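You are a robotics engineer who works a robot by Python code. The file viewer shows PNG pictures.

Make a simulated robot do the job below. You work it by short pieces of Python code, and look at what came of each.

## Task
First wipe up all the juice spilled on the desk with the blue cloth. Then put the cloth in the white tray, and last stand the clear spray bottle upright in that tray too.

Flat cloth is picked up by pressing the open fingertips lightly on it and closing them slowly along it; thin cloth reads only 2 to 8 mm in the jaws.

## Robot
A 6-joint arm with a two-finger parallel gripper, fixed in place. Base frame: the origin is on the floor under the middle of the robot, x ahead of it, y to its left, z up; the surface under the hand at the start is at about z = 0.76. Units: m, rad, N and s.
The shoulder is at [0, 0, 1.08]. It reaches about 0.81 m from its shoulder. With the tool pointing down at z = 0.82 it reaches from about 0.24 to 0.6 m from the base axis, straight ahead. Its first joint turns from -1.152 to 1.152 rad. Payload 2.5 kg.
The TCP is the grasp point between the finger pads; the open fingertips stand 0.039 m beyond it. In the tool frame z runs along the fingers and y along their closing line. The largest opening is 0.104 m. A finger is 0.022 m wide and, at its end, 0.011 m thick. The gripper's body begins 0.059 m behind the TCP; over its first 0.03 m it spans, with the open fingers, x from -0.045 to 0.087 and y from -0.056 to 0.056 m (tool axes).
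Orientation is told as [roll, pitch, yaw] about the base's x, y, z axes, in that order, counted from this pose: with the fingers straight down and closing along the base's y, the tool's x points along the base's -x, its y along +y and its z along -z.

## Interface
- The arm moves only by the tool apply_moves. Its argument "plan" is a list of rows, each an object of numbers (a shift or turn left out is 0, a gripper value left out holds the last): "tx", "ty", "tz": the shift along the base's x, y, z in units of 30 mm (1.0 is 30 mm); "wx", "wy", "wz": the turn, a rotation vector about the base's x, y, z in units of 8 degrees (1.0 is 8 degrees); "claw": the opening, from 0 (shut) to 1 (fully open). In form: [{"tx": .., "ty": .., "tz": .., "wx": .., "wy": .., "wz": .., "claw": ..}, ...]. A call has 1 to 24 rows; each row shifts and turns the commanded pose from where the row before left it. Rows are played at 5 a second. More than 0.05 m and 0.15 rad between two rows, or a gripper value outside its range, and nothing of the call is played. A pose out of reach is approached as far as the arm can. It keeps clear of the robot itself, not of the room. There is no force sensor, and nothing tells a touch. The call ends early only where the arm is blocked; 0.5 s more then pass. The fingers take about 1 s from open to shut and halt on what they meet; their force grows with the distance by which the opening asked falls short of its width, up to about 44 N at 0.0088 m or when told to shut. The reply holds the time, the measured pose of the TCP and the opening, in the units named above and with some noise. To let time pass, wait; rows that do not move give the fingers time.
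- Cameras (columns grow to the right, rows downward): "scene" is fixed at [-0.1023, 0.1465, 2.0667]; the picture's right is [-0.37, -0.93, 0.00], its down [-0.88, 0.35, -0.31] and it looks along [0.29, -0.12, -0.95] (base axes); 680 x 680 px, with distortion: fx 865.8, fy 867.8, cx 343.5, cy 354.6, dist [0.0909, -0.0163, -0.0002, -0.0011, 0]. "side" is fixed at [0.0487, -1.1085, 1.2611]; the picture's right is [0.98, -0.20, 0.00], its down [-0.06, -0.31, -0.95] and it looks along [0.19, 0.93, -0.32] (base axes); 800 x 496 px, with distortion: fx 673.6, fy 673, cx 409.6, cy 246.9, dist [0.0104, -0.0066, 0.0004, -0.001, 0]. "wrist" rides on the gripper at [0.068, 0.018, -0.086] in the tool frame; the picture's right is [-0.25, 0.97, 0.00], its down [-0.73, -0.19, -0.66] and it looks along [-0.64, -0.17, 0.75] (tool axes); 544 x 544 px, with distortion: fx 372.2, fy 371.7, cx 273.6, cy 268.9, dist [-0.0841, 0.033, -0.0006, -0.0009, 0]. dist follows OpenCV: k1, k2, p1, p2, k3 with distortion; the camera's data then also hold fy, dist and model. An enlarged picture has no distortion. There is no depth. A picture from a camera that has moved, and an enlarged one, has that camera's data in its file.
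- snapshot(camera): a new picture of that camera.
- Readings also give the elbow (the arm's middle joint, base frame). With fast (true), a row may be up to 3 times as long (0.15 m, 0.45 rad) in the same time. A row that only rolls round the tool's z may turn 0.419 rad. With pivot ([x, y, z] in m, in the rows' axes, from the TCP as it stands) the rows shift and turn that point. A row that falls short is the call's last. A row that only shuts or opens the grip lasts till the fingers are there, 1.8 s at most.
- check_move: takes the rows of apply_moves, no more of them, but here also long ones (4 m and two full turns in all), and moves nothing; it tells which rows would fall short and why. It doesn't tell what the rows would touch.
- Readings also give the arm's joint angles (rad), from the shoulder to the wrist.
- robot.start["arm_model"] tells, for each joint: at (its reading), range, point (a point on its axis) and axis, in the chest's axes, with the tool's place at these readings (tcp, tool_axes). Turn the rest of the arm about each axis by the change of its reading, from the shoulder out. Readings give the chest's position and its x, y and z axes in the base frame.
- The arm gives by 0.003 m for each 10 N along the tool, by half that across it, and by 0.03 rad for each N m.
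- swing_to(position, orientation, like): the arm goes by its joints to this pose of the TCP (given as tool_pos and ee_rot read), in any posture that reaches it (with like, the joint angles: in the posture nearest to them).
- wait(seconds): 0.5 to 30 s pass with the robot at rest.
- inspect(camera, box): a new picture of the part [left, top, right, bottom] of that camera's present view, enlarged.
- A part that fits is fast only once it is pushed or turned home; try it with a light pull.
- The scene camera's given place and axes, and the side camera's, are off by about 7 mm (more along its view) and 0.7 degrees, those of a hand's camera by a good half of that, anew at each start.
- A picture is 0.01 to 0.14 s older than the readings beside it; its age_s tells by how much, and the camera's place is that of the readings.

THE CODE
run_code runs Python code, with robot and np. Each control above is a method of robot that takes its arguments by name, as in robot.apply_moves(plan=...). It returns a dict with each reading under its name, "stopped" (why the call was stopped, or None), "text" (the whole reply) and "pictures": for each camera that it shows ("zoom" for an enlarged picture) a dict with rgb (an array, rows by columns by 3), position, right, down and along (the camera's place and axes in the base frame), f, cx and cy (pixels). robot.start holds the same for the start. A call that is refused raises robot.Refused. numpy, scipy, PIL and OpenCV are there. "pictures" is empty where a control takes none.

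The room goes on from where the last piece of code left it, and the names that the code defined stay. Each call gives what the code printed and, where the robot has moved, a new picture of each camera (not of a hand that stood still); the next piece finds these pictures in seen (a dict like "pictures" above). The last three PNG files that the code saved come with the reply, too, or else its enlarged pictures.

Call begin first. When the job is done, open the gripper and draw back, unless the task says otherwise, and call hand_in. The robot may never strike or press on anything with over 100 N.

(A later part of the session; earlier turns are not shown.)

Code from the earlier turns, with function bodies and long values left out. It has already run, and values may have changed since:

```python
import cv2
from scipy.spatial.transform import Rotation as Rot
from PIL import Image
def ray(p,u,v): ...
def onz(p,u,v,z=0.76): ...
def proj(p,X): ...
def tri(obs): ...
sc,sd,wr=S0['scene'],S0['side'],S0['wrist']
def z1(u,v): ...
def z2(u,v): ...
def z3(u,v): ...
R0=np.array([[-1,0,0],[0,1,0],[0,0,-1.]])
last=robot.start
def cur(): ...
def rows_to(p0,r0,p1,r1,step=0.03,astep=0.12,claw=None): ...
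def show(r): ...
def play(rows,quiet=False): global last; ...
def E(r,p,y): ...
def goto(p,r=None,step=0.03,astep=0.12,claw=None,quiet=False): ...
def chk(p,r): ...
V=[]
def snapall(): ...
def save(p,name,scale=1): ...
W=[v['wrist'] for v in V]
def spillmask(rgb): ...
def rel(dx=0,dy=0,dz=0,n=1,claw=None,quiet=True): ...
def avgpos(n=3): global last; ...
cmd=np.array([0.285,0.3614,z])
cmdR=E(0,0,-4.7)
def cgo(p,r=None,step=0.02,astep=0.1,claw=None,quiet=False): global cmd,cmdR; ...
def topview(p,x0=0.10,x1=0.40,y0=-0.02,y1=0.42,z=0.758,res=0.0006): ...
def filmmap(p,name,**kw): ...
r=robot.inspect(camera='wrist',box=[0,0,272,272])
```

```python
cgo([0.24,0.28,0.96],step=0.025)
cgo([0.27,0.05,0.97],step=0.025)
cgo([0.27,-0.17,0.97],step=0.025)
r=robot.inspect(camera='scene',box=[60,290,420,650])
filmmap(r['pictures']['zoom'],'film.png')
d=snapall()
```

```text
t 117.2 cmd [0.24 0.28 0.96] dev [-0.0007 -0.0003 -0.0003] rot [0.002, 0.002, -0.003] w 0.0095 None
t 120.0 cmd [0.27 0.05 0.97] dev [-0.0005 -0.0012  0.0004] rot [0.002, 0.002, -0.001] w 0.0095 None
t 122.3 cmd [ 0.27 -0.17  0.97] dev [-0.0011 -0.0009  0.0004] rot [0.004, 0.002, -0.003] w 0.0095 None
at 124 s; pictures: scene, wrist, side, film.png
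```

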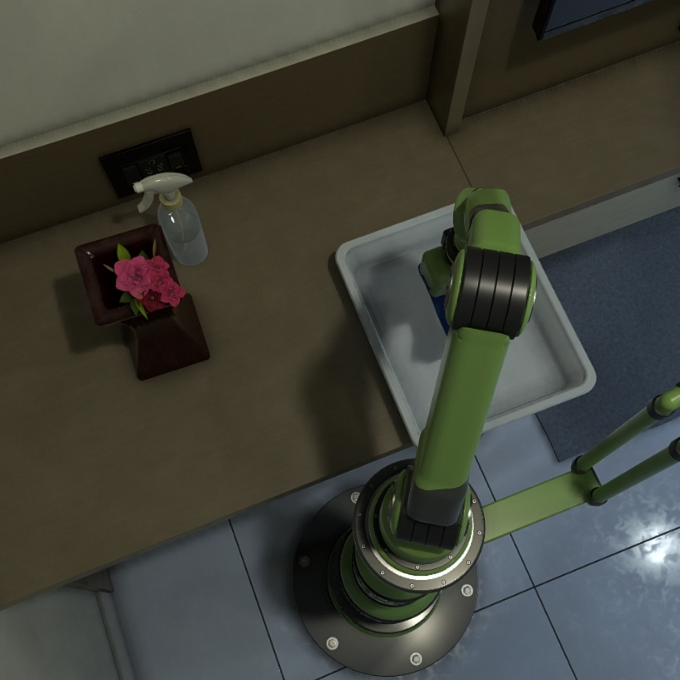

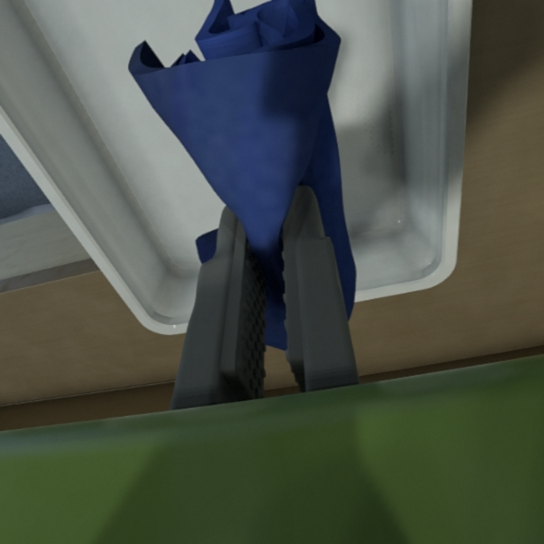

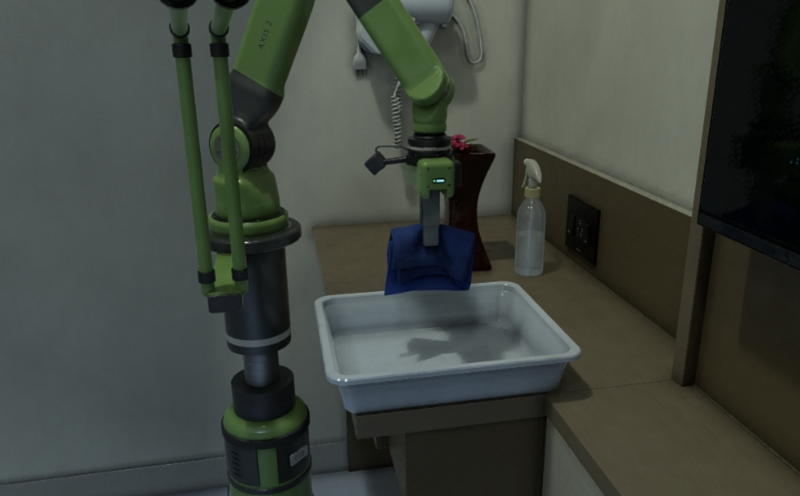

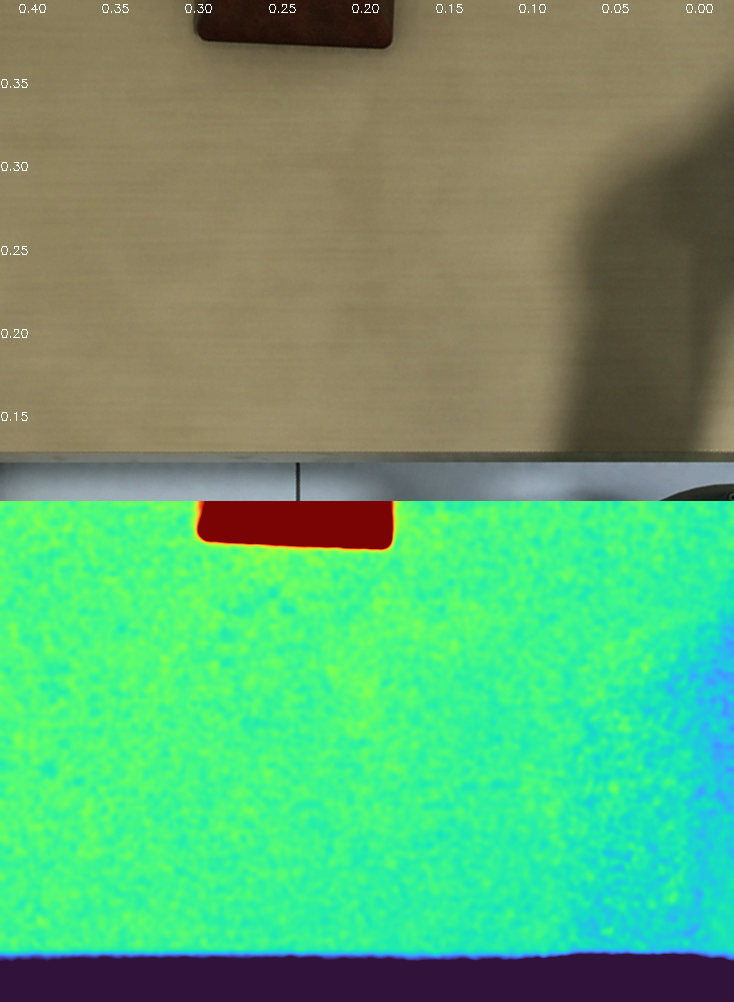

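```python
r=robot.inspect(camera='scene',box=[0,170,340,620]); a=r['pictures']['zoom']['rgb']
Image.fromarray(np.clip(a*1.8,0,255).astype(np.uint8)).save('a.png')
r=robot.inspect(camera='side',box=[305,200,705,430]); a=r['pictures']['zoom']['rgb']
Image.fromarray(np.clip(a*1.6,0,255).astype(np.uint8)).save('b.png')
r=robot.inspect(camera='scene',box=[180,30,680,330]); a=r['pictures']['zoom']['rgb']
Image.fromarray(np.clip(a*1.8,0,255).astype(np.uint8)).save('c.png')
s4=V[4]['scene']
for q in [(336,250),(501,190),(598,386),(420,453)]: print('rim',onz(s4,*q,0.825))
for q in [(358,268),(487,222),(562,385),(428,437)]: print('floor',onz(s4,*q,0.762))
```

```text
rim [ 0.4431 -0.057   0.825 ]
rim [ 0.4427 -0.3409  0.825 ]
rim [ 0.0938 -0.3371  0.825 ]
rim [ 0.0977 -0.0524  0.825 ]
floor [ 0.4275 -0.0891  0.762 ]
floor [ 0.4251 -0.3194  0.762 ]
floor [ 0.1256 -0.3108  0.762 ]
floor [ 0.1261 -0.0838  0.762 ]
at 124 s; pictures: a.png, b.png, c.png
```

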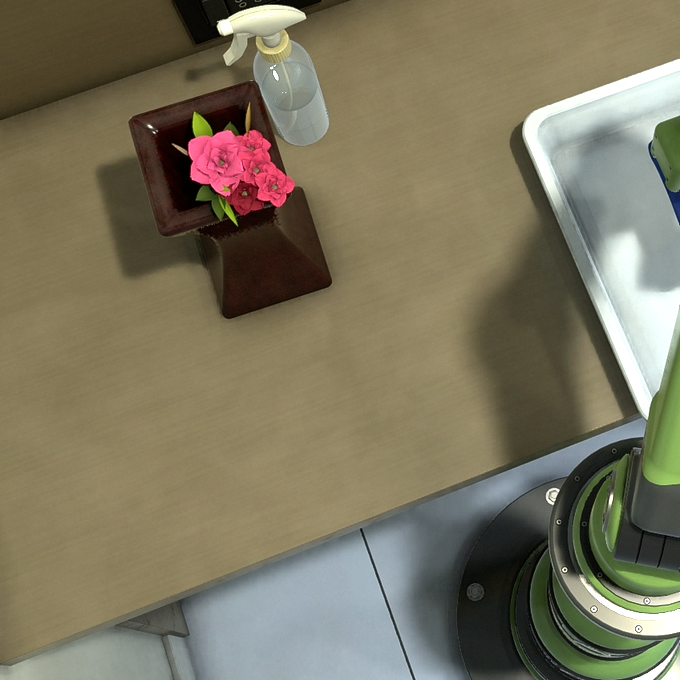

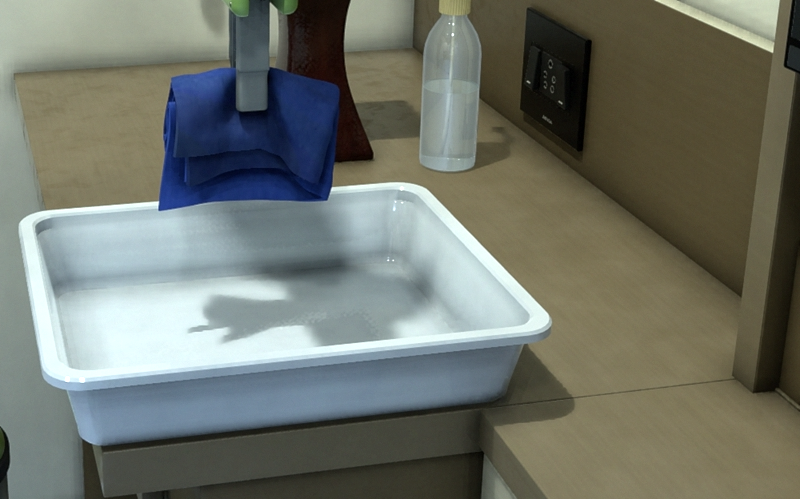

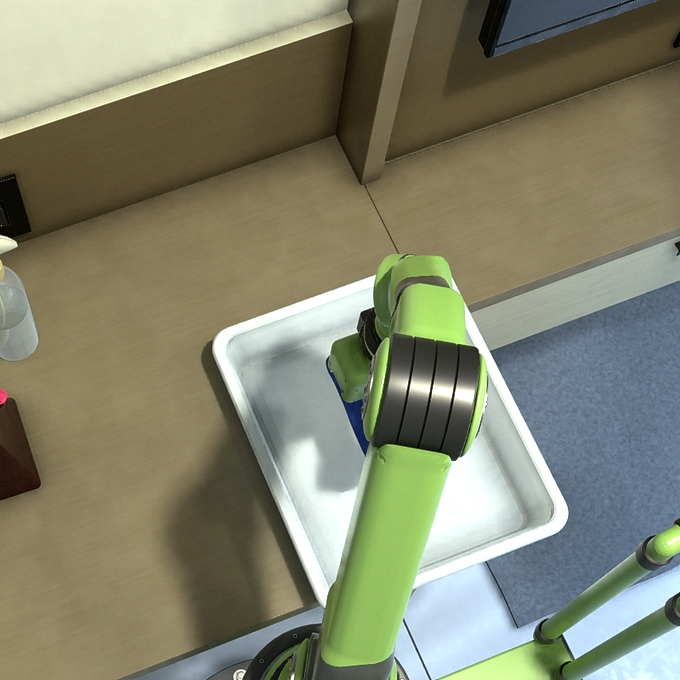

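```python
cgo([0.22,-0.225,0.93],step=0.02)
cgo([0.218,-0.225,0.875],step=0.012)
cgo([0.218,-0.195,0.816],step=0.008)
r=robot.inspect(camera='side',box=[305,230,605,420])
```

```text
t 125.0 cmd [ 0.22  -0.225  0.93 ] dev [-0.0024 -0.001  -0.0005] rot [0.004, 0.002, -0.003] w 0.0095 None
t 126.6 cmd [ 0.218 -0.225  0.875] dev [-0.0016 -0.0001 -0.0007] rot [0.002, 0.002, -0.003] w 0.0095 None
t 128.9 cmd [ 0.218 -0.195  0.816] dev [-0.0009 -0.0008 -0.0001] rot [0.002, 0.002, -0.003] w 0.0095 None
at 129 s; pictures: scene, wrist, side, 128_zoom.png
```

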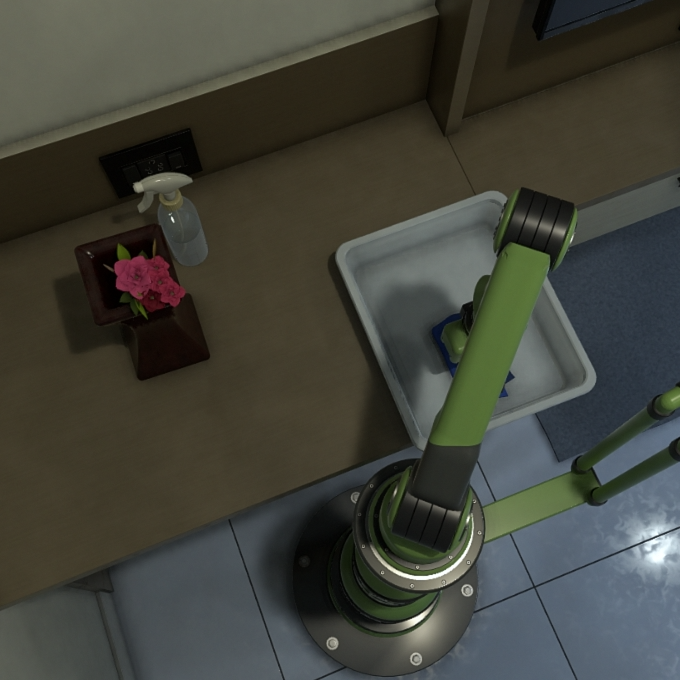

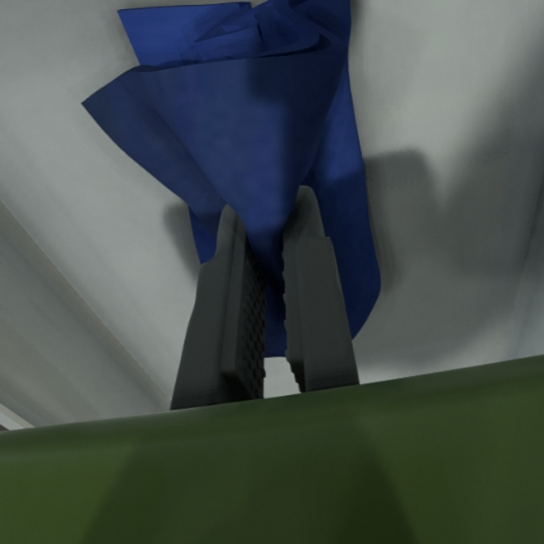

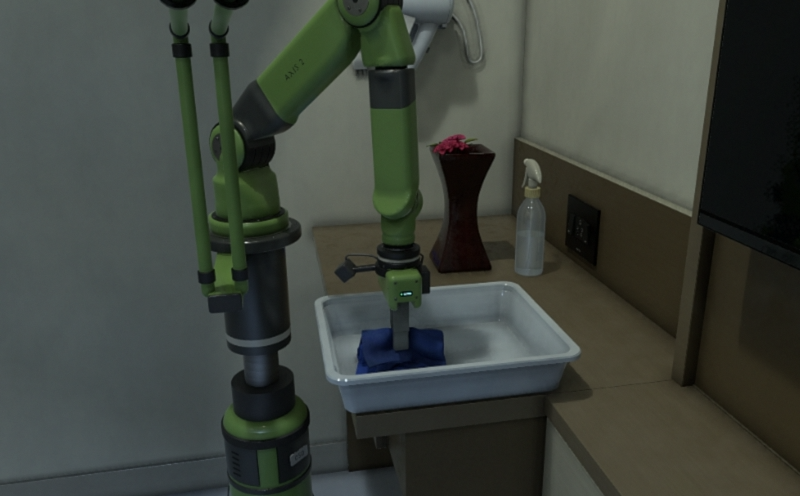

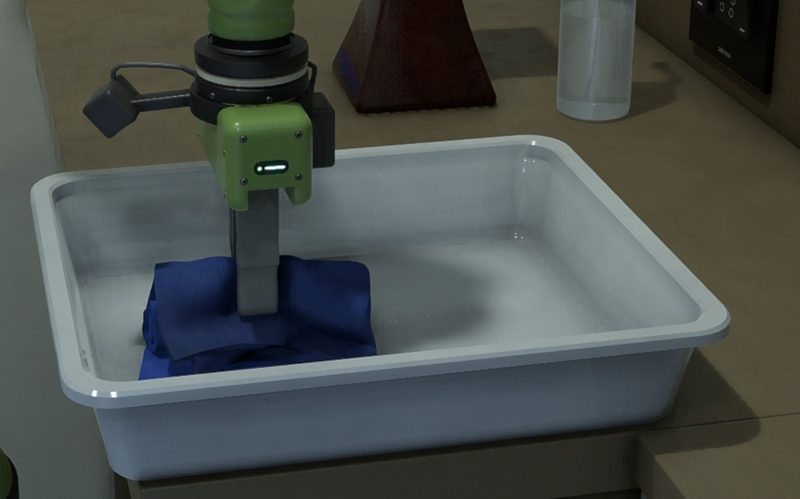

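```python
cgo([0.218,-0.195,0.819],claw=0.3)
cgo([0.218,-0.195,0.83],claw=0.6,step=0.004)
cgo([0.22,-0.195,0.95],step=0.015)
cgo([0.23,-0.17,1.0],claw=1.0)
d=snapall()
```

```text
t 129.7 cmd [ 0.218 -0.195  0.819] dev [-0.0016 -0.0021 -0.0008] rot [0.002, 0.002, -0.001] w 0.0311 None
t 130.8 cmd [ 0.218 -0.195  0.83 ] dev [-0.0003 -0.0012 -0.0021] rot [0.002, 0.002, -0.001] w 0.063 None
t 133.0 cmd [ 0.22  -0.195  0.95 ] dev [-0.0017 -0.0009  0.0003] rot [0.002, 0.0, -0.001] w 0.063 None
t 134.1 cmd [ 0.23 -0.17  1.  ] dev [-0.0009 -0.0003 -0.0009] rot [0.0, 0.0, -0.001] w 0.1038 None
at 134 s; pictures: scene, wrist, side
```

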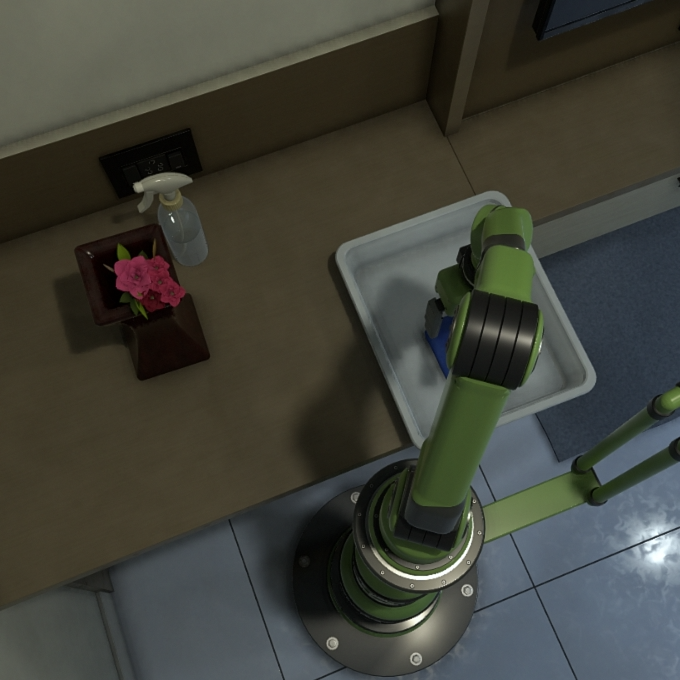

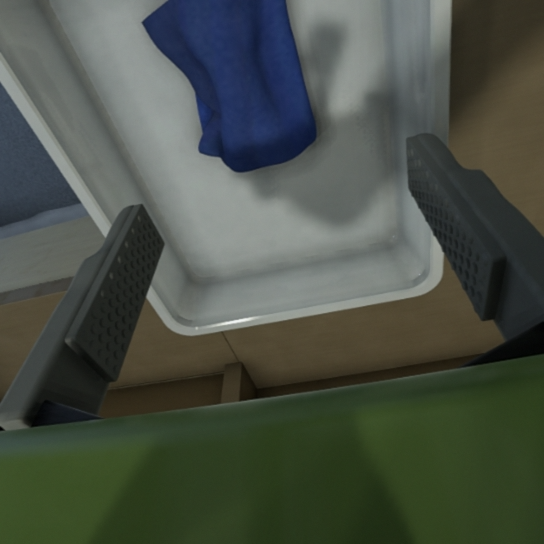

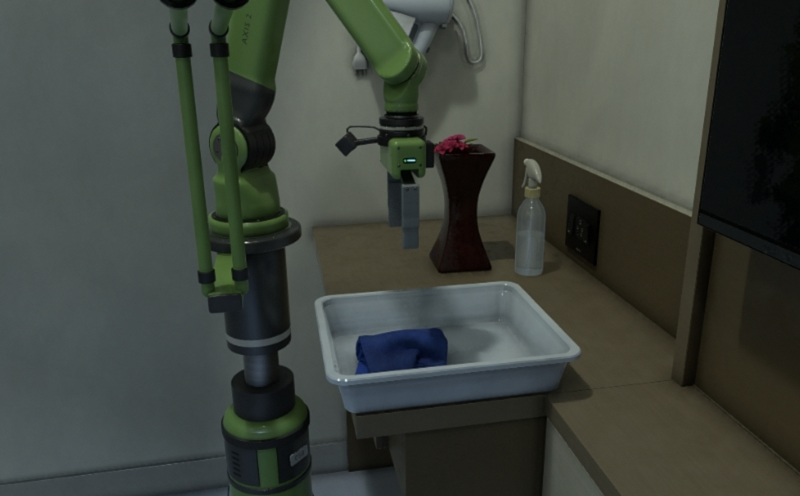

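```python
AM=robot.start['arm_model']
def fk(q):
    T=np.eye(4);pts=[]
    for i in range(7):
        a=np.array(AM['axis'][i]);pt=np.array(AM['point'][i])
        pts.append((T@np.r_[pt,1])[:3]+[0,0,1.0805])
        if np.linalg.norm(a)<0.5: continue
        Rm=Rot.from_rotvec(a/np.linalg.norm(a)*(q[i]-AM['at'][i])).as_matrix()
        M=np.eye(4);M[:3,:3]=Rm;M[:3,3]=pt-Rm@pt;T=T@M
    return (T@np.r_[AM['tcp'],1])[:3]+[0,0,1.0805],T[:3,:3]@np.array(AM['tool_axes']).T,np.array(pts)
from scipy.optimize import least_squares
def ik(p,r,q0):
    Rt=r.as_matrix()@R0; idx=[0,1,3,4,5,6]
    def f(x):
        q=np.zeros(7);q[idx]=x;pp,RR,_=fk(q)
        return np.r_[pp-p,0.2*Rot.from_matrix(RR@Rt.T).as_rotvec()]
    s=least_squares(f,np.array(q0)[idx]);q=np.zeros(7);q[idx]=s.x
    return q,np.linalg.norm(s.fun)
def ikpath(way,q,n=12):
    p0,r0=cmd.copy(),cmdR
    for p1,r1 in way:
        p1=np.array(p1);w=(r1*r0.inv()).as_rotvec();mx=0
        for t in np.linspace(0,1,n+1)[1:]:
            qn,e=ik(p0+(p1-p0)*t,Rot.from_rotvec(w*t)*r0,q);mx=max(mx,np.abs(qn-q).max());q=qn
        print(p1,'q',q.round(2),'e',round(e,4),'maxstep',round(mx,2),'pts',fk(q)[2][3:].round(3).tolist())
        p0,r0=p1,r1
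    return q
print(fk(last['joint angles'])[0],last['tool_pos'])
way=[([0.36,-0.05,1.02],E(0,0,30)),([0.45,0.02,0.95],E(0,-60,50)),([0.54,0.145,0.875],E(0,-60,50)),([0.50,0.03,0.98],E(0,-60,50)),([0.37,-0.17,0.98],E(0,-60,30)),([0.36,-0.18,0.88],E(0,-60,30))]
ikpath(way,np.array(last['joint angles']))
print('wall foot',[onz(sc,*q,0.758) for q in [(0,243),(200,176),(425,100)]])
print('wall foot wrist',[onz(W[0],*q,0.758) for q in [(140,337),(340,306)]],[onz(W[1],*q,0.758) for q in [(130,371),(330,339)]])
```

```text
[ 0.2284 -0.171   1.0002] [0.2291, -0.1703, 0.9991]
[ 0.36 -0.05  1.02] q [ 0.14  0.35  0.    1.92 -0.27  1.02 -0.93] e 0.0 maxstep 0.05 pts [[0.138, -0.019, 1.381], [0.221, -0.031, 1.347], [0.36, -0.05, 1.229], [0.36, -0.05, 1.165]]
[0.45 0.02 0.95] q [ 0.34  0.75  0.    2.08  1.43  1.13 -3.09] e 0.0 maxstep 0.25 pts [[0.231, -0.082, 1.303], [0.281, -0.1, 1.229], [0.334, -0.118, 1.054], [0.37, -0.076, 1.022]]
[0.54  0.145 0.875] q [-0.02  1.05  0.    1.72  1.8   0.97 -3.02] e 0.0 maxstep 0.04 pts [[0.3, 0.005, 1.221], [0.357, 0.006, 1.15], [0.424, 0.007, 0.979], [0.46, 0.049, 0.947]]
[0.5  0.03 0.98] q [ 0.28  0.74  0.    1.89  1.36  1.07 -2.83] e 0.0 maxstep 0.04 pts [[0.233, -0.066, 1.306], [0.297, -0.084, 1.244], [0.384, -0.108, 1.084], [0.42, -0.066, 1.052]]
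[ 0.37 -0.17  0.98] q [ 0.88  0.64  0.    2.15  1.2   1.21 -3.07] e 0.0 maxstep 0.05 pts [[0.139, -0.169, 1.329], [0.174, -0.212, 1.257], [0.214, -0.26, 1.084], [0.262, -0.233, 1.052]]
[ 0.36 -0.18  0.88] q [ 0.93  0.95  0.    2.09  1.3   1.22 -3.36] e 0.0 maxstep 0.03 pts [[0.171, -0.227, 1.25], [0.193, -0.256, 1.167], [0.204, -0.27, 0.984], [0.252, -0.243, 0.952]]
wall foot [array([0.6838, 0.4388, 0.758 ]), array([0.6841, 0.0964, 0.758 ]), array([ 0.6805, -0.317 ,  0.758 ])]
wall foot wrist [array([ 0.6787, -0.23  ,  0.758 ]), array([0.6872, 0.0872, 0.758 ])] [array([ 0.6847, -0.2912,  0.758 ]), array([0.682 , 0.0831, 0.758 ])]
at 134 s; pictures: none, as the robot has not moved
```

```python
rng=np.random.default_rng(0); RG=np.array(AM['range'])
def allik(p,r):
    sols=[]
    for i in range(25):
        q0=rng.uniform(RG[:,0],RG[:,1]+1e-9);q0[0]=-np.arctan2(p[1],p[0]);q0[1]=0.8;q0[3]=1.8
        q,e=ik(np.array(p),r,q0);q=(q+np.pi)%(2*np.pi)-np.pi
        if e<1e-4 and not any(np.abs(q-s).max()<0.02 for s in sols) and q[3]>0 and abs(q[0])<1.5: sols.append(q)
    return sols
def Rside(tilt,yaw,top):
    r=E(0,-(90-tilt),yaw)
    if top:
        zax=r.as_matrix()@R0[:,2]; r=Rot.from_rotvec(zax*np.pi)*r
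    return r
for top,tilt in [(0,30),(1,12)]:
    for p,yaw in [([0.54,0.145,0.875],45),([0.54,0.145,0.875],60),([0.36,-0.17,0.88],45),([0.36,-0.17,0.88],20),([0.36,-0.17,0.88],0)]:
        print(top,tilt,p,yaw)
        for q in allik(p,Rside(tilt,yaw,top)): print('   ',q.round(2),bool(np.all((q>=RG[:,0])&(q<=RG[:,1]))),fk(q)[2][4:6].round(3).tolist())
```

```text
0 30 [0.54, 0.145, 0.875] 45
    [-0.04  1.04  0.    1.77  1.96  0.96 -3.09] False [[0.352, 0.015, 1.153], [0.412, 0.017, 0.979]]
    [-0.04  1.04  0.    1.77 -0.68 -0.96  0.56] True [[0.352, 0.015, 1.153], [0.412, 0.017, 0.979]]
0 30 [0.54, 0.145, 0.875] 60
    [ 0.03  1.09  0.    1.59  1.49  1.04 -2.89] True [[0.368, -0.009, 1.144], [0.45, -0.011, 0.979]]
    [ 0.03  1.09  0.    1.59 -1.1  -1.04  0.81] True [[0.368, -0.009, 1.144], [0.45, -0.011, 0.979]]
0 30 [0.36, -0.17, 0.88] 45
    [ 0.91  0.98  0.    1.93 -1.46 -1.28  0.61] True [[0.207, -0.265, 1.163], [0.232, -0.298, 0.984]]
    [0.91 0.98 0.   1.93 0.97 1.28 3.04] False [[0.207, -0.265, 1.163], [0.232, -0.298, 0.984]]
0 30 [0.36, -0.17, 0.88] 20
    [0.88 0.93 0.   2.24 1.58 1.24 2.76] True [[0.194, -0.237, 1.168], [0.19, -0.232, 0.984]]
    [ 0.88  0.93  0.    2.24 -0.87 -1.24  0.31] True [[0.194, -0.236, 1.168], [0.19, -0.232, 0.984]]
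0 30 [0.36, -0.17, 0.88] 0
    [ 0.76  0.94  0.    2.43 -0.27 -1.45  0.25] True [[0.21, -0.199, 1.163], [0.179, -0.17, 0.984]]
    [0.76 0.94 0.   2.43 2.04 1.45 2.56] True [[0.21, -0.199, 1.163], [0.179, -0.17, 0.984]]
1 12 [0.54, 0.145, 0.875] 45
    [-0.    1.19  0.    1.76  1.9   1.45 -0.27] True [[0.36, 0.001, 1.098], [0.396, 0.001, 0.918]]
    [-0.    1.19  0.    1.76 -0.41 -1.45 -2.58] True [[0.36, 0.001, 1.098], [0.396, 0.001, 0.918]]
1 12 [0.54, 0.145, 0.875] 60
    [ 0.07  1.24  0.    1.55 -0.8  -1.45 -2.39] True [[0.375, -0.027, 1.091], [0.438, -0.032, 0.918]]
    [ 0.07  1.24  0.    1.55  1.51  1.45 -0.08] True [[0.375, -0.027, 1.091], [0.438, -0.032, 0.918]]
1 12 [0.36, -0.17, 0.88] 45
    [ 0.97  1.16  0.    1.83  0.86  1.67 -0.35] True [[0.2, -0.292, 1.105], [0.216, -0.314, 0.923]]
    [ 0.97  1.16  0.    1.83 -1.28 -1.67 -2.49] True [[0.2, -0.292, 1.105], [0.216, -0.314, 0.923]]
1 12 [0.36, -0.17, 0.88] 20
    [ 0.96  1.14  0.    2.17  1.35  1.69 -0.68] True [[0.186, -0.265, 1.104], [0.168, -0.24, 0.923]]
    [ 0.96  1.14  0.    2.17 -0.76 -1.69 -2.79] True [[0.186, -0.265, 1.104], [0.168, -0.24, 0.923]]
1 12 [0.36, -0.17, 0.88] 0
    [ 0.83  1.18  0.    2.38 -0.13 -2.03 -2.77] True [[0.207, -0.225, 1.091], [0.156, -0.17, 0.923]]
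    [ 0.83  1.18  0.    2.38  1.66  2.03 -0.98] True [[0.207, -0.225, 1.091], [0.156, -0.17, 0.923]]
at 134 s; pictures: none, as the robot has not moved
```

```python
G=E(0,-60,50)
qa,e=ik(np.array([0.30,-0.12,1.05]),E(0,0,0),np.array(last['joint angles']));print(qa,e)
for pb in [[0.42,-0.06,1.02],[0.44,-0.04,1.0]]:
    qb,e=ik(np.array(pb),G,np.array([0.4,0.7,0,2.0,-1,-0.9,0.6]));print(pb,qb,e)
    for t in np.linspace(0,1,7): 
        p,R,pts=fk(qa+(qb-qa)*t);print(round(t,2),p,R[:,2],pts[5])
```

```text
[ 0.3806  0.1954  0.      2.0203 -0.2924  1.0837 -0.6731] 1.7347300072921884e-12
[0.42, -0.06, 1.02] [ 0.578   0.5739  0.      2.0345 -1.4123 -1.2547  0.9622] 2.6258851174603333e-11
0.0 [ 0.3  -0.12  1.05] [-0. -0. -1.] [ 0.3    -0.1201  1.2585]
0.17 [ 0.344  -0.1888  1.0399] [ 0.1859 -0.2633 -0.9466] [ 0.3052 -0.134   1.2373]
0.33 [ 0.3967 -0.2233  1.0422] [ 0.4227 -0.3626 -0.8306] [ 0.3086 -0.1478  1.2154]
0.5 [ 0.4451 -0.218   1.0447] [ 0.6473 -0.2726 -0.7118] [ 0.3101 -0.1613  1.1931]
0.67 [ 0.4728 -0.1783  1.0404] [ 0.7814 -0.0198 -0.6237] [ 0.3099 -0.1743  1.1704]
0.83 [ 0.4661 -0.1189  1.0299] [ 0.7595  0.3248 -0.5635] [ 0.3078 -0.1867  1.1474]
1.0 [ 0.42 -0.06  1.02] [ 0.5567  0.6634 -0.5   ] [ 0.304  -0.1984  1.1242]
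[0.44, -0.04, 1.0] [ 0.5031  0.6375  0.      2.0132 -1.3431 -1.2027  0.9027] 2.5340703543511406e-12
0.0 [ 0.3  -0.12  1.05] [-0. -0. -1.] [ 0.3    -0.1201  1.2585]
0.17 [ 0.3459 -0.183   1.036 ] [ 0.1774 -0.2497 -0.9519] [ 0.3089 -0.131   1.2345]
0.33 [ 0.4008 -0.2131  1.0331] [ 0.4071 -0.3429 -0.8466] [ 0.3159 -0.1416  1.2096]
0.5 [ 0.4517 -0.2049  1.0306] [ 0.6274 -0.2547 -0.7359] [ 0.3208 -0.1518  1.184 ]
0.67 [ 0.4827 -0.1632  1.0228] [ 0.7618 -0.0089 -0.6478] [ 0.3239 -0.1614  1.1578]
0.83 [ 0.4806 -0.1018  1.0106] [ 0.7468  0.3283 -0.5784] [ 0.3249 -0.1703  1.1312]
1.0 [ 0.44 -0.04  1.  ] [ 0.5567  0.6634 -0.5   ] [ 0.324  -0.1784  1.1042]
at 134 s; pictures: none, as the robot has not moved
```

```python
cgo([0.30,-0.12,1.05],E(0,0,0),step=0.025)
qb,e=ik(np.array([0.42,-0.06,1.02]),G,np.array([0.4,0.7,0,2.0,-1,-0.9,0.6]))
last=robot.swing_to(position=[0.42,-0.06,1.02],orientation=[float(a) for a in G.as_euler('xyz')],like=[float(a) for a in qb])
print(last['text'])
cmd=np.array([0.42,-0.06,1.02]);cmdR=G
d=snapall()
```

```text
t 135.3 cmd [ 0.3  -0.12  1.05] dev [-0.002  -0.0016 -0.0008] rot [0.0, 0.003, -0.001] w 0.1038 None
time_s: 139.7
tool_pos: [0.4201, -0.0608, 1.021]
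ee_rot: [-0.008, -1.045, 0.876]
width: 0.1038
joint angles: [0.578, 0.571, 0.0, 2.035, -1.412, -1.253, 0.96]
elbow: [0.1702, -0.1111, 1.3414]
chest position: [0.0001, -0.0004, 1.0805]
chest axes: [[1.0, 0.0, 0.0], [0.0, 1.0, 0.0], [0.0, 0.0, 1.0]]
at 140 s; pictures: scene, wrist, side
```

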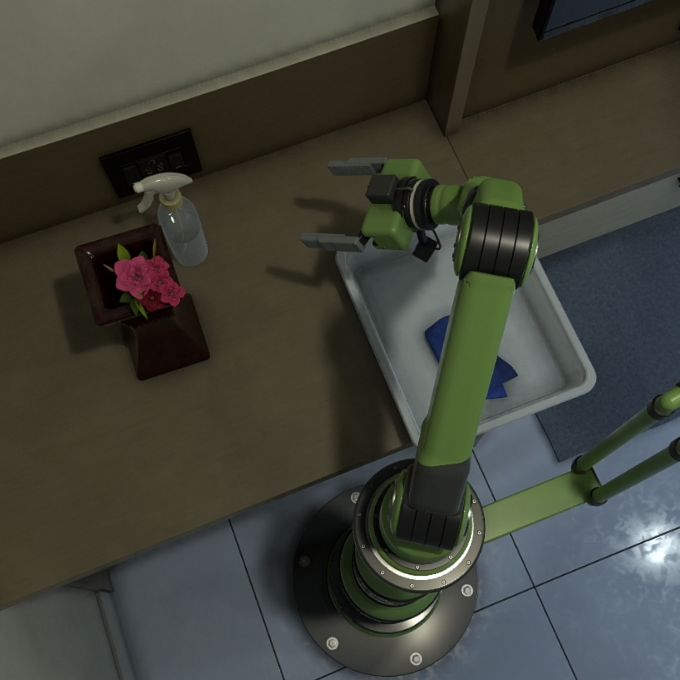

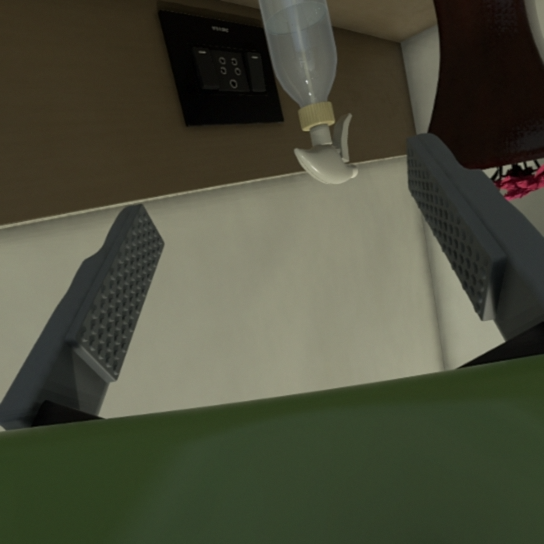

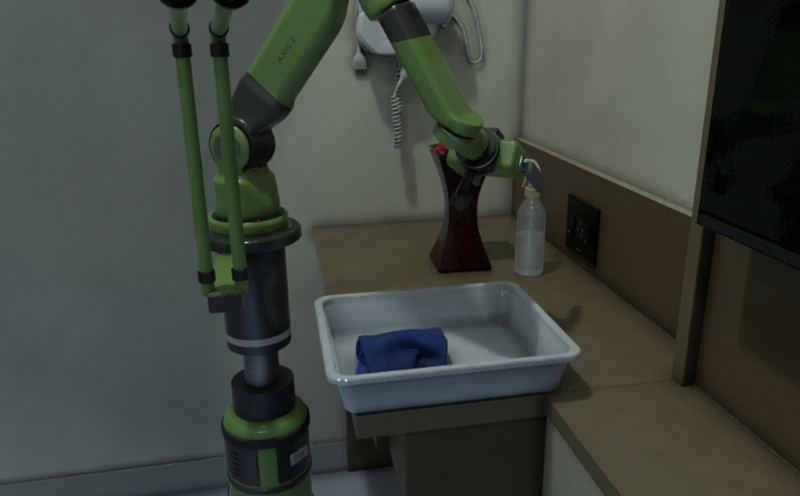

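```python
cgo([0.462,0.045,0.92],G,step=0.02)
d=snapall()
def collar(p,box=None):
    rgb=p['rgb'];h=cv2.cvtColor(rgb,cv2.COLOR_RGB2HSV)
    m=((h[...,0]>20)&(h[...,0]<34)&(h[...,1]>70)&(h[...,2]>75)).astype(np.uint8)
    u,v=proj(p,[0.546,0.152,0.944])[0]
    s=p['f']*0.03/np.linalg.norm(np.array([0.546,0.152,0.944])-p['position'])
    mm=np.zeros_like(m);mm[max(0,int(v-s)):int(v+s),max(0,int(u-s)):int(u+s)]=1
    n,l,st,ce=cv2.connectedComponentsWithStats(cv2.morphologyEx(m*mm,cv2.MORPH_CLOSE,np.ones((3,3))))
    i=1+np.argmax(st[1:,4]);return st[i],ce[i],(u,v)
for p in [V[0]['wrist'],V[-2]['wrist'],V[-1]['wrist']]: print(collar(p))
save(V[-2]['wrist'],'a.png',1.5)
save(V[-1]['wrist'],'b.png',1.5)
```

```text
t 141.7 cmd [0.462 0.045 0.92 ] dev [0.0005 0.0005 0.    ] rot [-0.007, -1.045, 0.879] w 0.1038 None
(array([397, 324,  42,  37, 920], dtype=int32), array([415.9815, 339.2609]), (np.float64(425.3502014541009), np.float64(343.61087516528545)))
(array([302, 101,  33,  31, 742], dtype=int32), array([317.1968, 115.2763]), (np.float64(333.31740934420367), np.float64(120.68577717589451)))
(array([ 270,  229,   49,   37, 1192], dtype=int32), array([294.0797, 246.8993]), (np.float64(314.986010919037), np.float64(257.7877840066788)))
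at 142 s; pictures: scene, wrist, side, a.png, b.png
```

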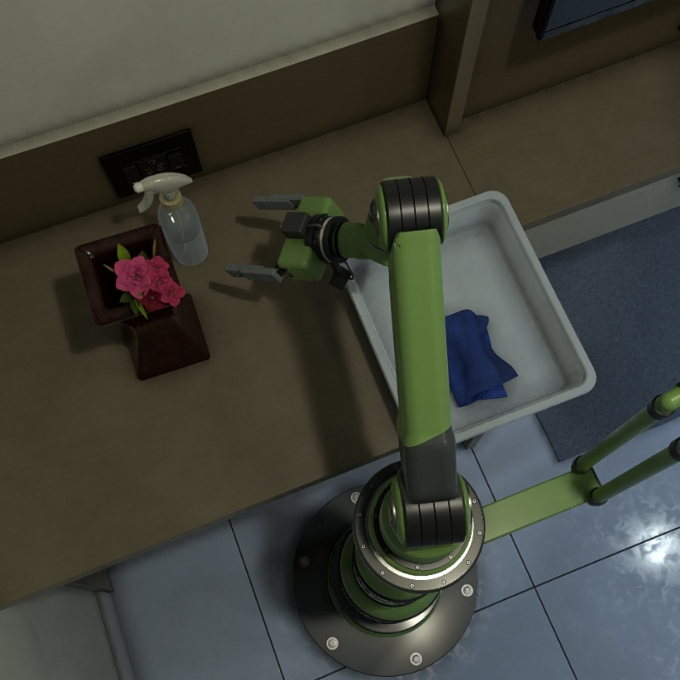

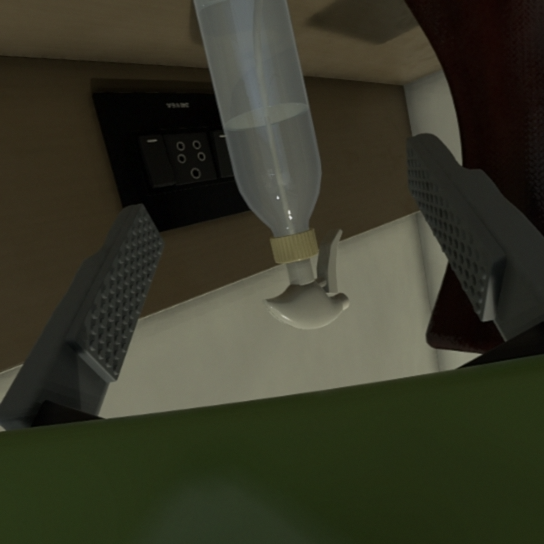

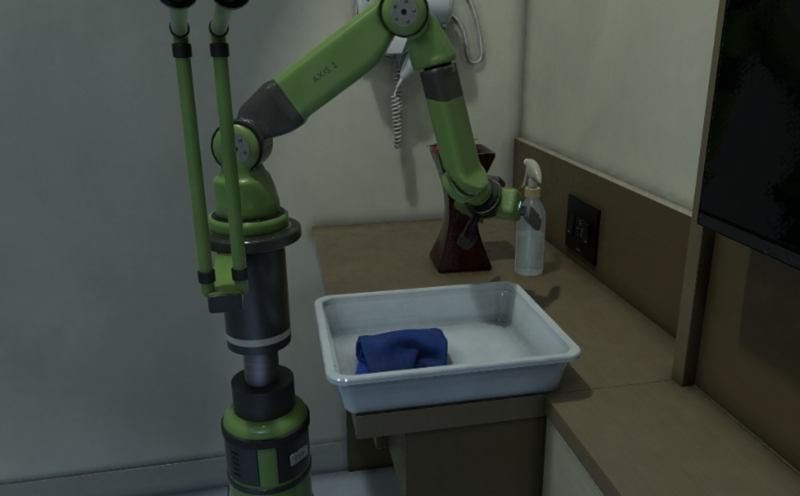

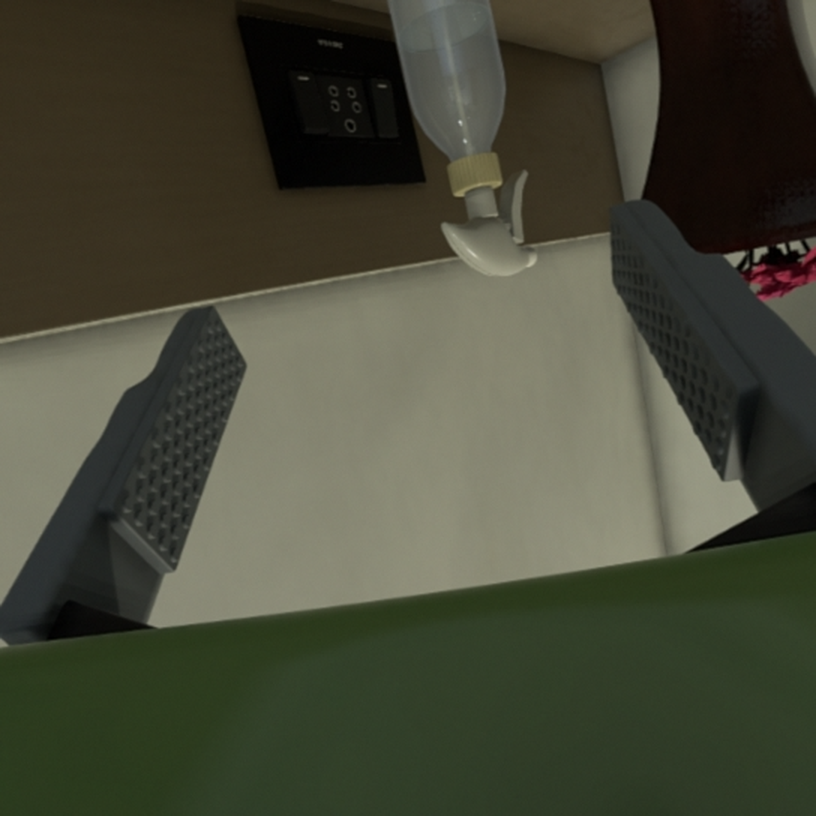

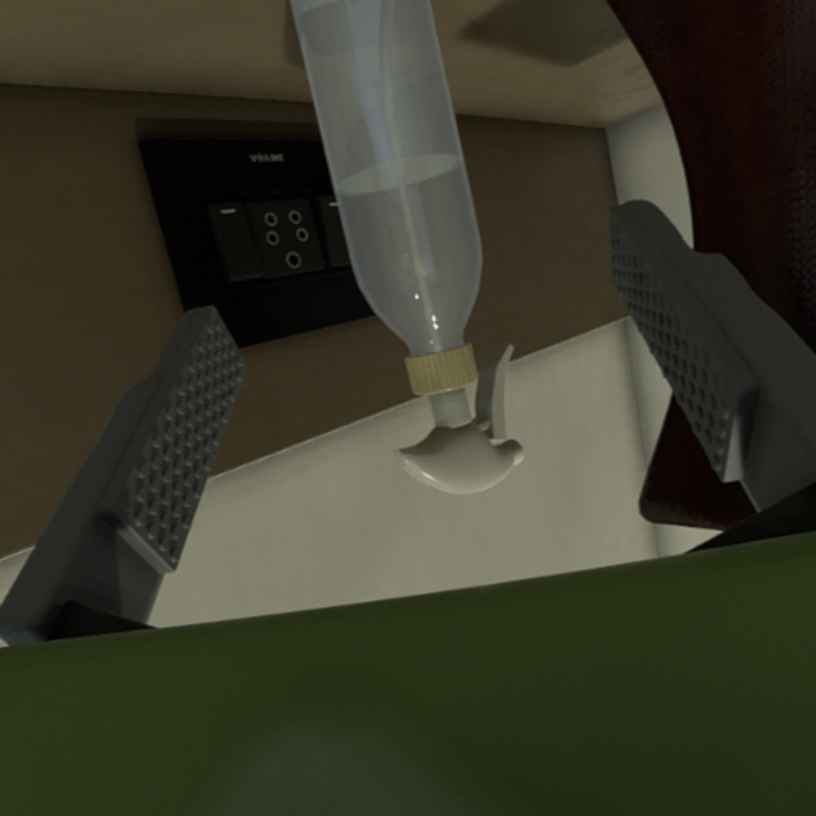

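```python
wa,wb,wc=V[0]['wrist'],V[-2]['wrist'],V[-1]['wrist']
C,e=tri([(wa,418,342),(wb,316.3,116),(wc,294.5,246.3)]);print(C,e)
print(tri([(wb,316.3,116),(wc,294.5,246.3)]))
print('side/scene proj',proj(sd,C),z3(601,171),proj(sc,C),z2(315,182))
# body silhouette
def az(p,u,v):
    o,r=ray(p,u,v);return np.arctan2(r[1],r[0]),o,r
for p,L,Rr in [(wc,(223,130),(309,105)),(wc,(199,20),(289,10)),(wb,(264,25),(330,15))]:
    a1,o,r1=az(p,*L);a2,_,r2=az(p,*Rr);D=np.linalg.norm((C-o)[:2])
    am=(a1+a2)/2;print('diam',2*D*np.sin(abs(a1-a2)/2),'centre',o[:2]+D*np.array([np.cos(am),np.sin(am)]),'z',o[2]+D*r1[2]/np.linalg.norm(r1[:2]))
for v_ in [160,185,205,230,300,328]:
    o,r=ray(wc,270+ (v_-160)*0.22,v_);D=np.linalg.norm((C-o)[:2]);print(v_,o[2]+D*r[2]/np.linalg.norm(r[:2]))
# fingertips check
p,r=cur();Rt=r.as_matrix()@R0
for t in [(0.011,-0.052,0.039),(-0.011,-0.052,0.039),(0.011,0.052,0.039),(-0.011,0.052,0.039)]:
    X=p+Rt@np.array(t);print(t,proj(wc,X),proj(V[-1]['scene'],X),proj(V[-1]['side'],X))
# vase top corner
print('vase top corner',tri([(wb,700/1.5,252/1.5),(wc,643/1.5,515/1.5)]))
r=robot.inspect(camera='wrist',box=[110,100,450,340])
r=robot.inspect(camera='scene',box=[120,150,340,330])
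```

```text
[0.5594 0.1486 0.9342] [0.002, 0.0018, 0.0003]
(array([0.5625, 0.151 , 0.9349]), [0.0005, 0.0005])
side/scene proj [[534.055  190.0593]] (525.325, 185.575) [[174.5267 196.9515]] (170.44117647058823, 199.58823529411765)
diam 0.05747306795468253 centre [0.56  0.148] z 0.850101510765006
diam 0.056370009176126265 centre [0.5599 0.1481] z 0.7808751300950602
diam 0.058381604117979546 centre [0.5606 0.1475] z 0.8468073603696277
160 0.8752075805281537
185 0.8918001721920994
205 0.9052727455605771
230 0.9223983618499517
300 0.9724540591785078
328 0.9935563317325304
(0.011, -0.052, 0.039) [[139.4314 202.0383]] [[260.9104 207.6117]] [[535.7289 227.6424]]
(-0.011, -0.052, 0.039) [[163.7743 245.4264]] [[252.7247 199.4093]] [[538.1876 216.4955]]
(0.011, 0.052, 0.039) [[414.2447 136.8087]] [[236.8233 268.0494]] [[484.4205 220.3748]]
(-0.011, 0.052, 0.039) [[415.3676 191.3835]] [[228.1205 260.5062]] [[486.9129 209.6463]]
vase top corner (array([0.4607, 0.1623, 1.0033]), [0.0181, 0.0181])
at 142 s; pictures: 149_zoom.png, 150_zoom.png
```

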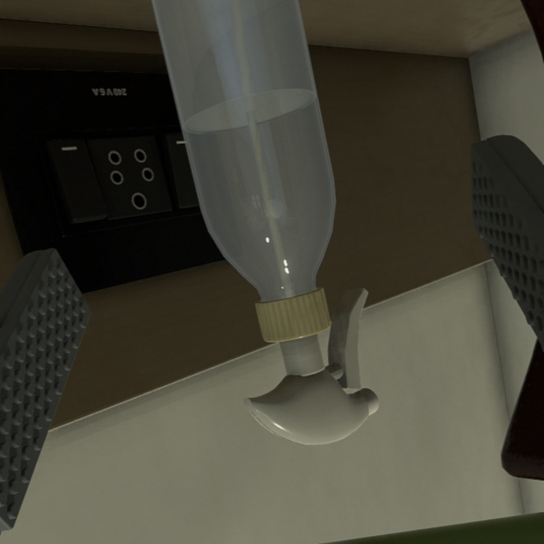

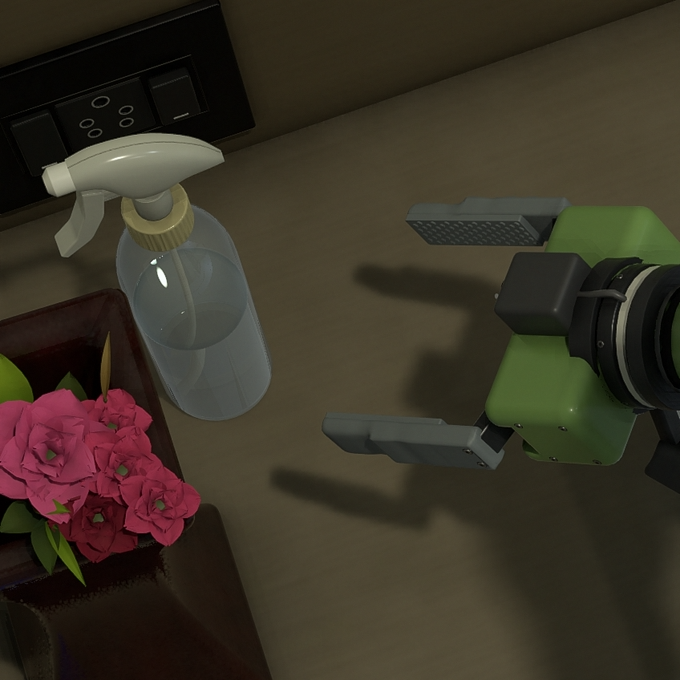

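```python
zt=G.as_matrix()@R0[:,2];print(zt)
B=np.array([0.560,0.149,0.860]);Pg=B-0.008*zt
cgo(Pg-0.09*zt,G,step=0.012)
cgo(Pg-0.045*zt,G,step=0.008)
d=snapall()
r=robot.inspect(camera='scene',box=[110,150,300,340])
r=robot.inspect(camera='side',box=[420,140,620,300])
```

```text
[ 0.5567  0.6634 -0.5   ]
t 143.1 cmd [0.5054 0.084  0.909 ] dev [ 0.0008  0.0009 -0.0008] rot [-0.007, -1.045, 0.879] w 0.1038 None
t 144.8 cmd [0.5305 0.1138 0.8865] dev [-0.0005  0.0004 -0.0011] rot [-0.007, -1.045, 0.879] w 0.1038 None
at 145 s; pictures: scene, wrist, side, 156_zoom.png, 157_zoom.png
```

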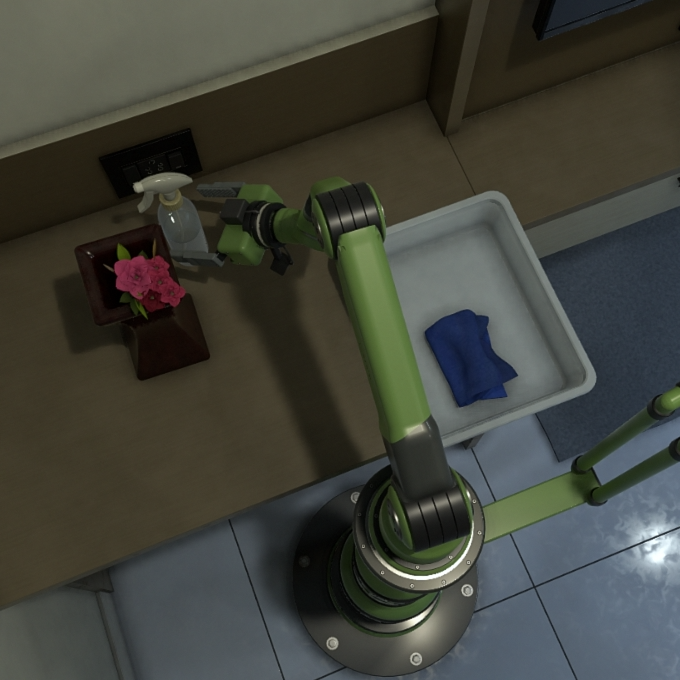

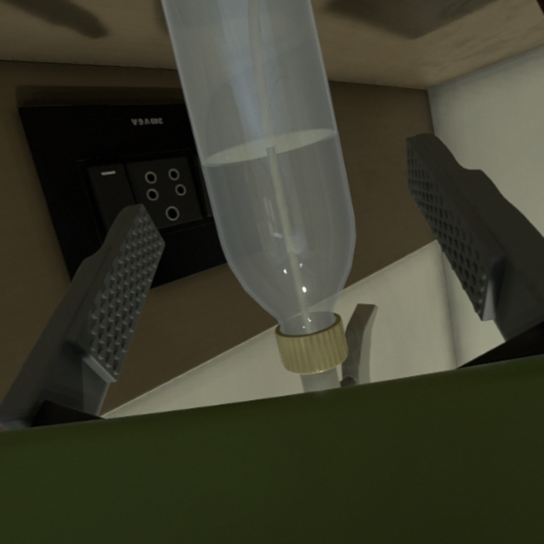

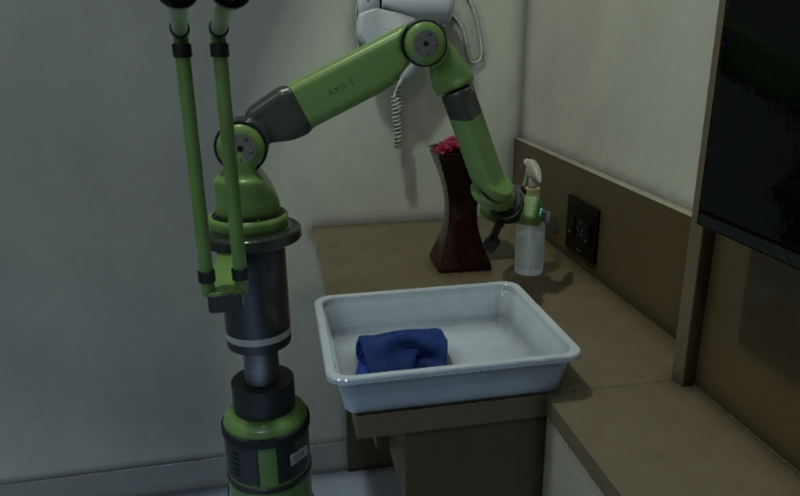

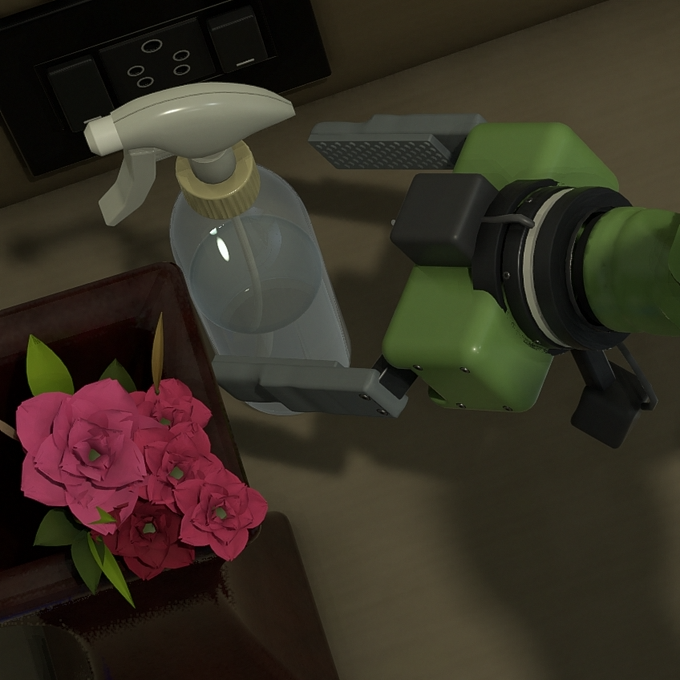

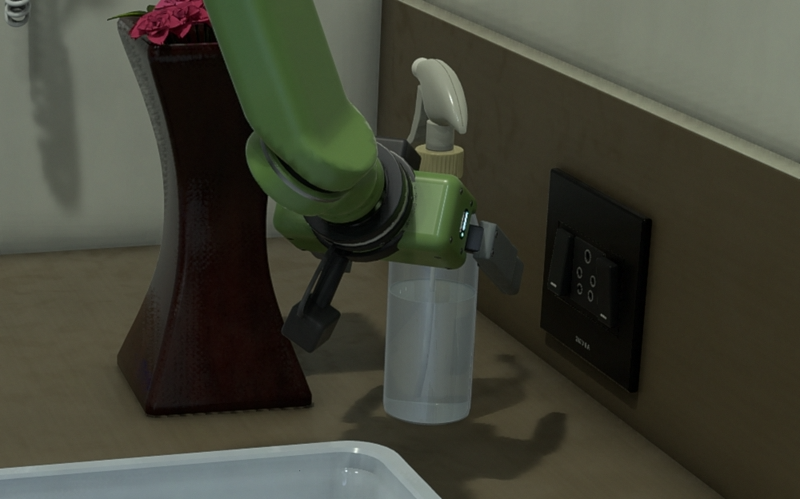

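```python
wd=V[-1]['wrist']
C,e=tri([(wb,316.3,116),(wc,294.5,246.3),(wd,311.5,343.5)]);print(C,e)
a1,o,r1=az(wd,202,165);a2,_,r2=az(wd,336,133);D=np.linalg.norm((C-o)[:2]);am=(a1+a2)/2
cen=o[:2]+D*np.array([np.cos(am),np.sin(am)]);print(2*D*np.sin(abs(a1-a2)/2),cen)
yt=G.as_matrix()@R0[:,1];print('lateral offset',(np.r_[cen,0.86]-B)@yt)
B=np.r_[cen,0.860];Pg=B-0.008*zt
cgo(Pg,G,step=0.006)
r=robot.inspect(camera='scene',box=[110,150,300,340])
r=robot.inspect(camera='side',box=[420,140,620,300])
```

```text
[0.5627 0.1521 0.9349] [0.001, 0.0003, 0.0011]
0.05709642334722085 [0.5623 0.1525]
lateral offset 0.0004417633883169541
t 147.0 cmd [0.5579 0.1472 0.864 ] dev [ 0.0001  0.0001 -0.0005] rot [-0.007, -1.045, 0.879] w 0.1038 None
at 147 s; pictures: scene, wrist, side, 160_zoom.png, 161_zoom.png
```

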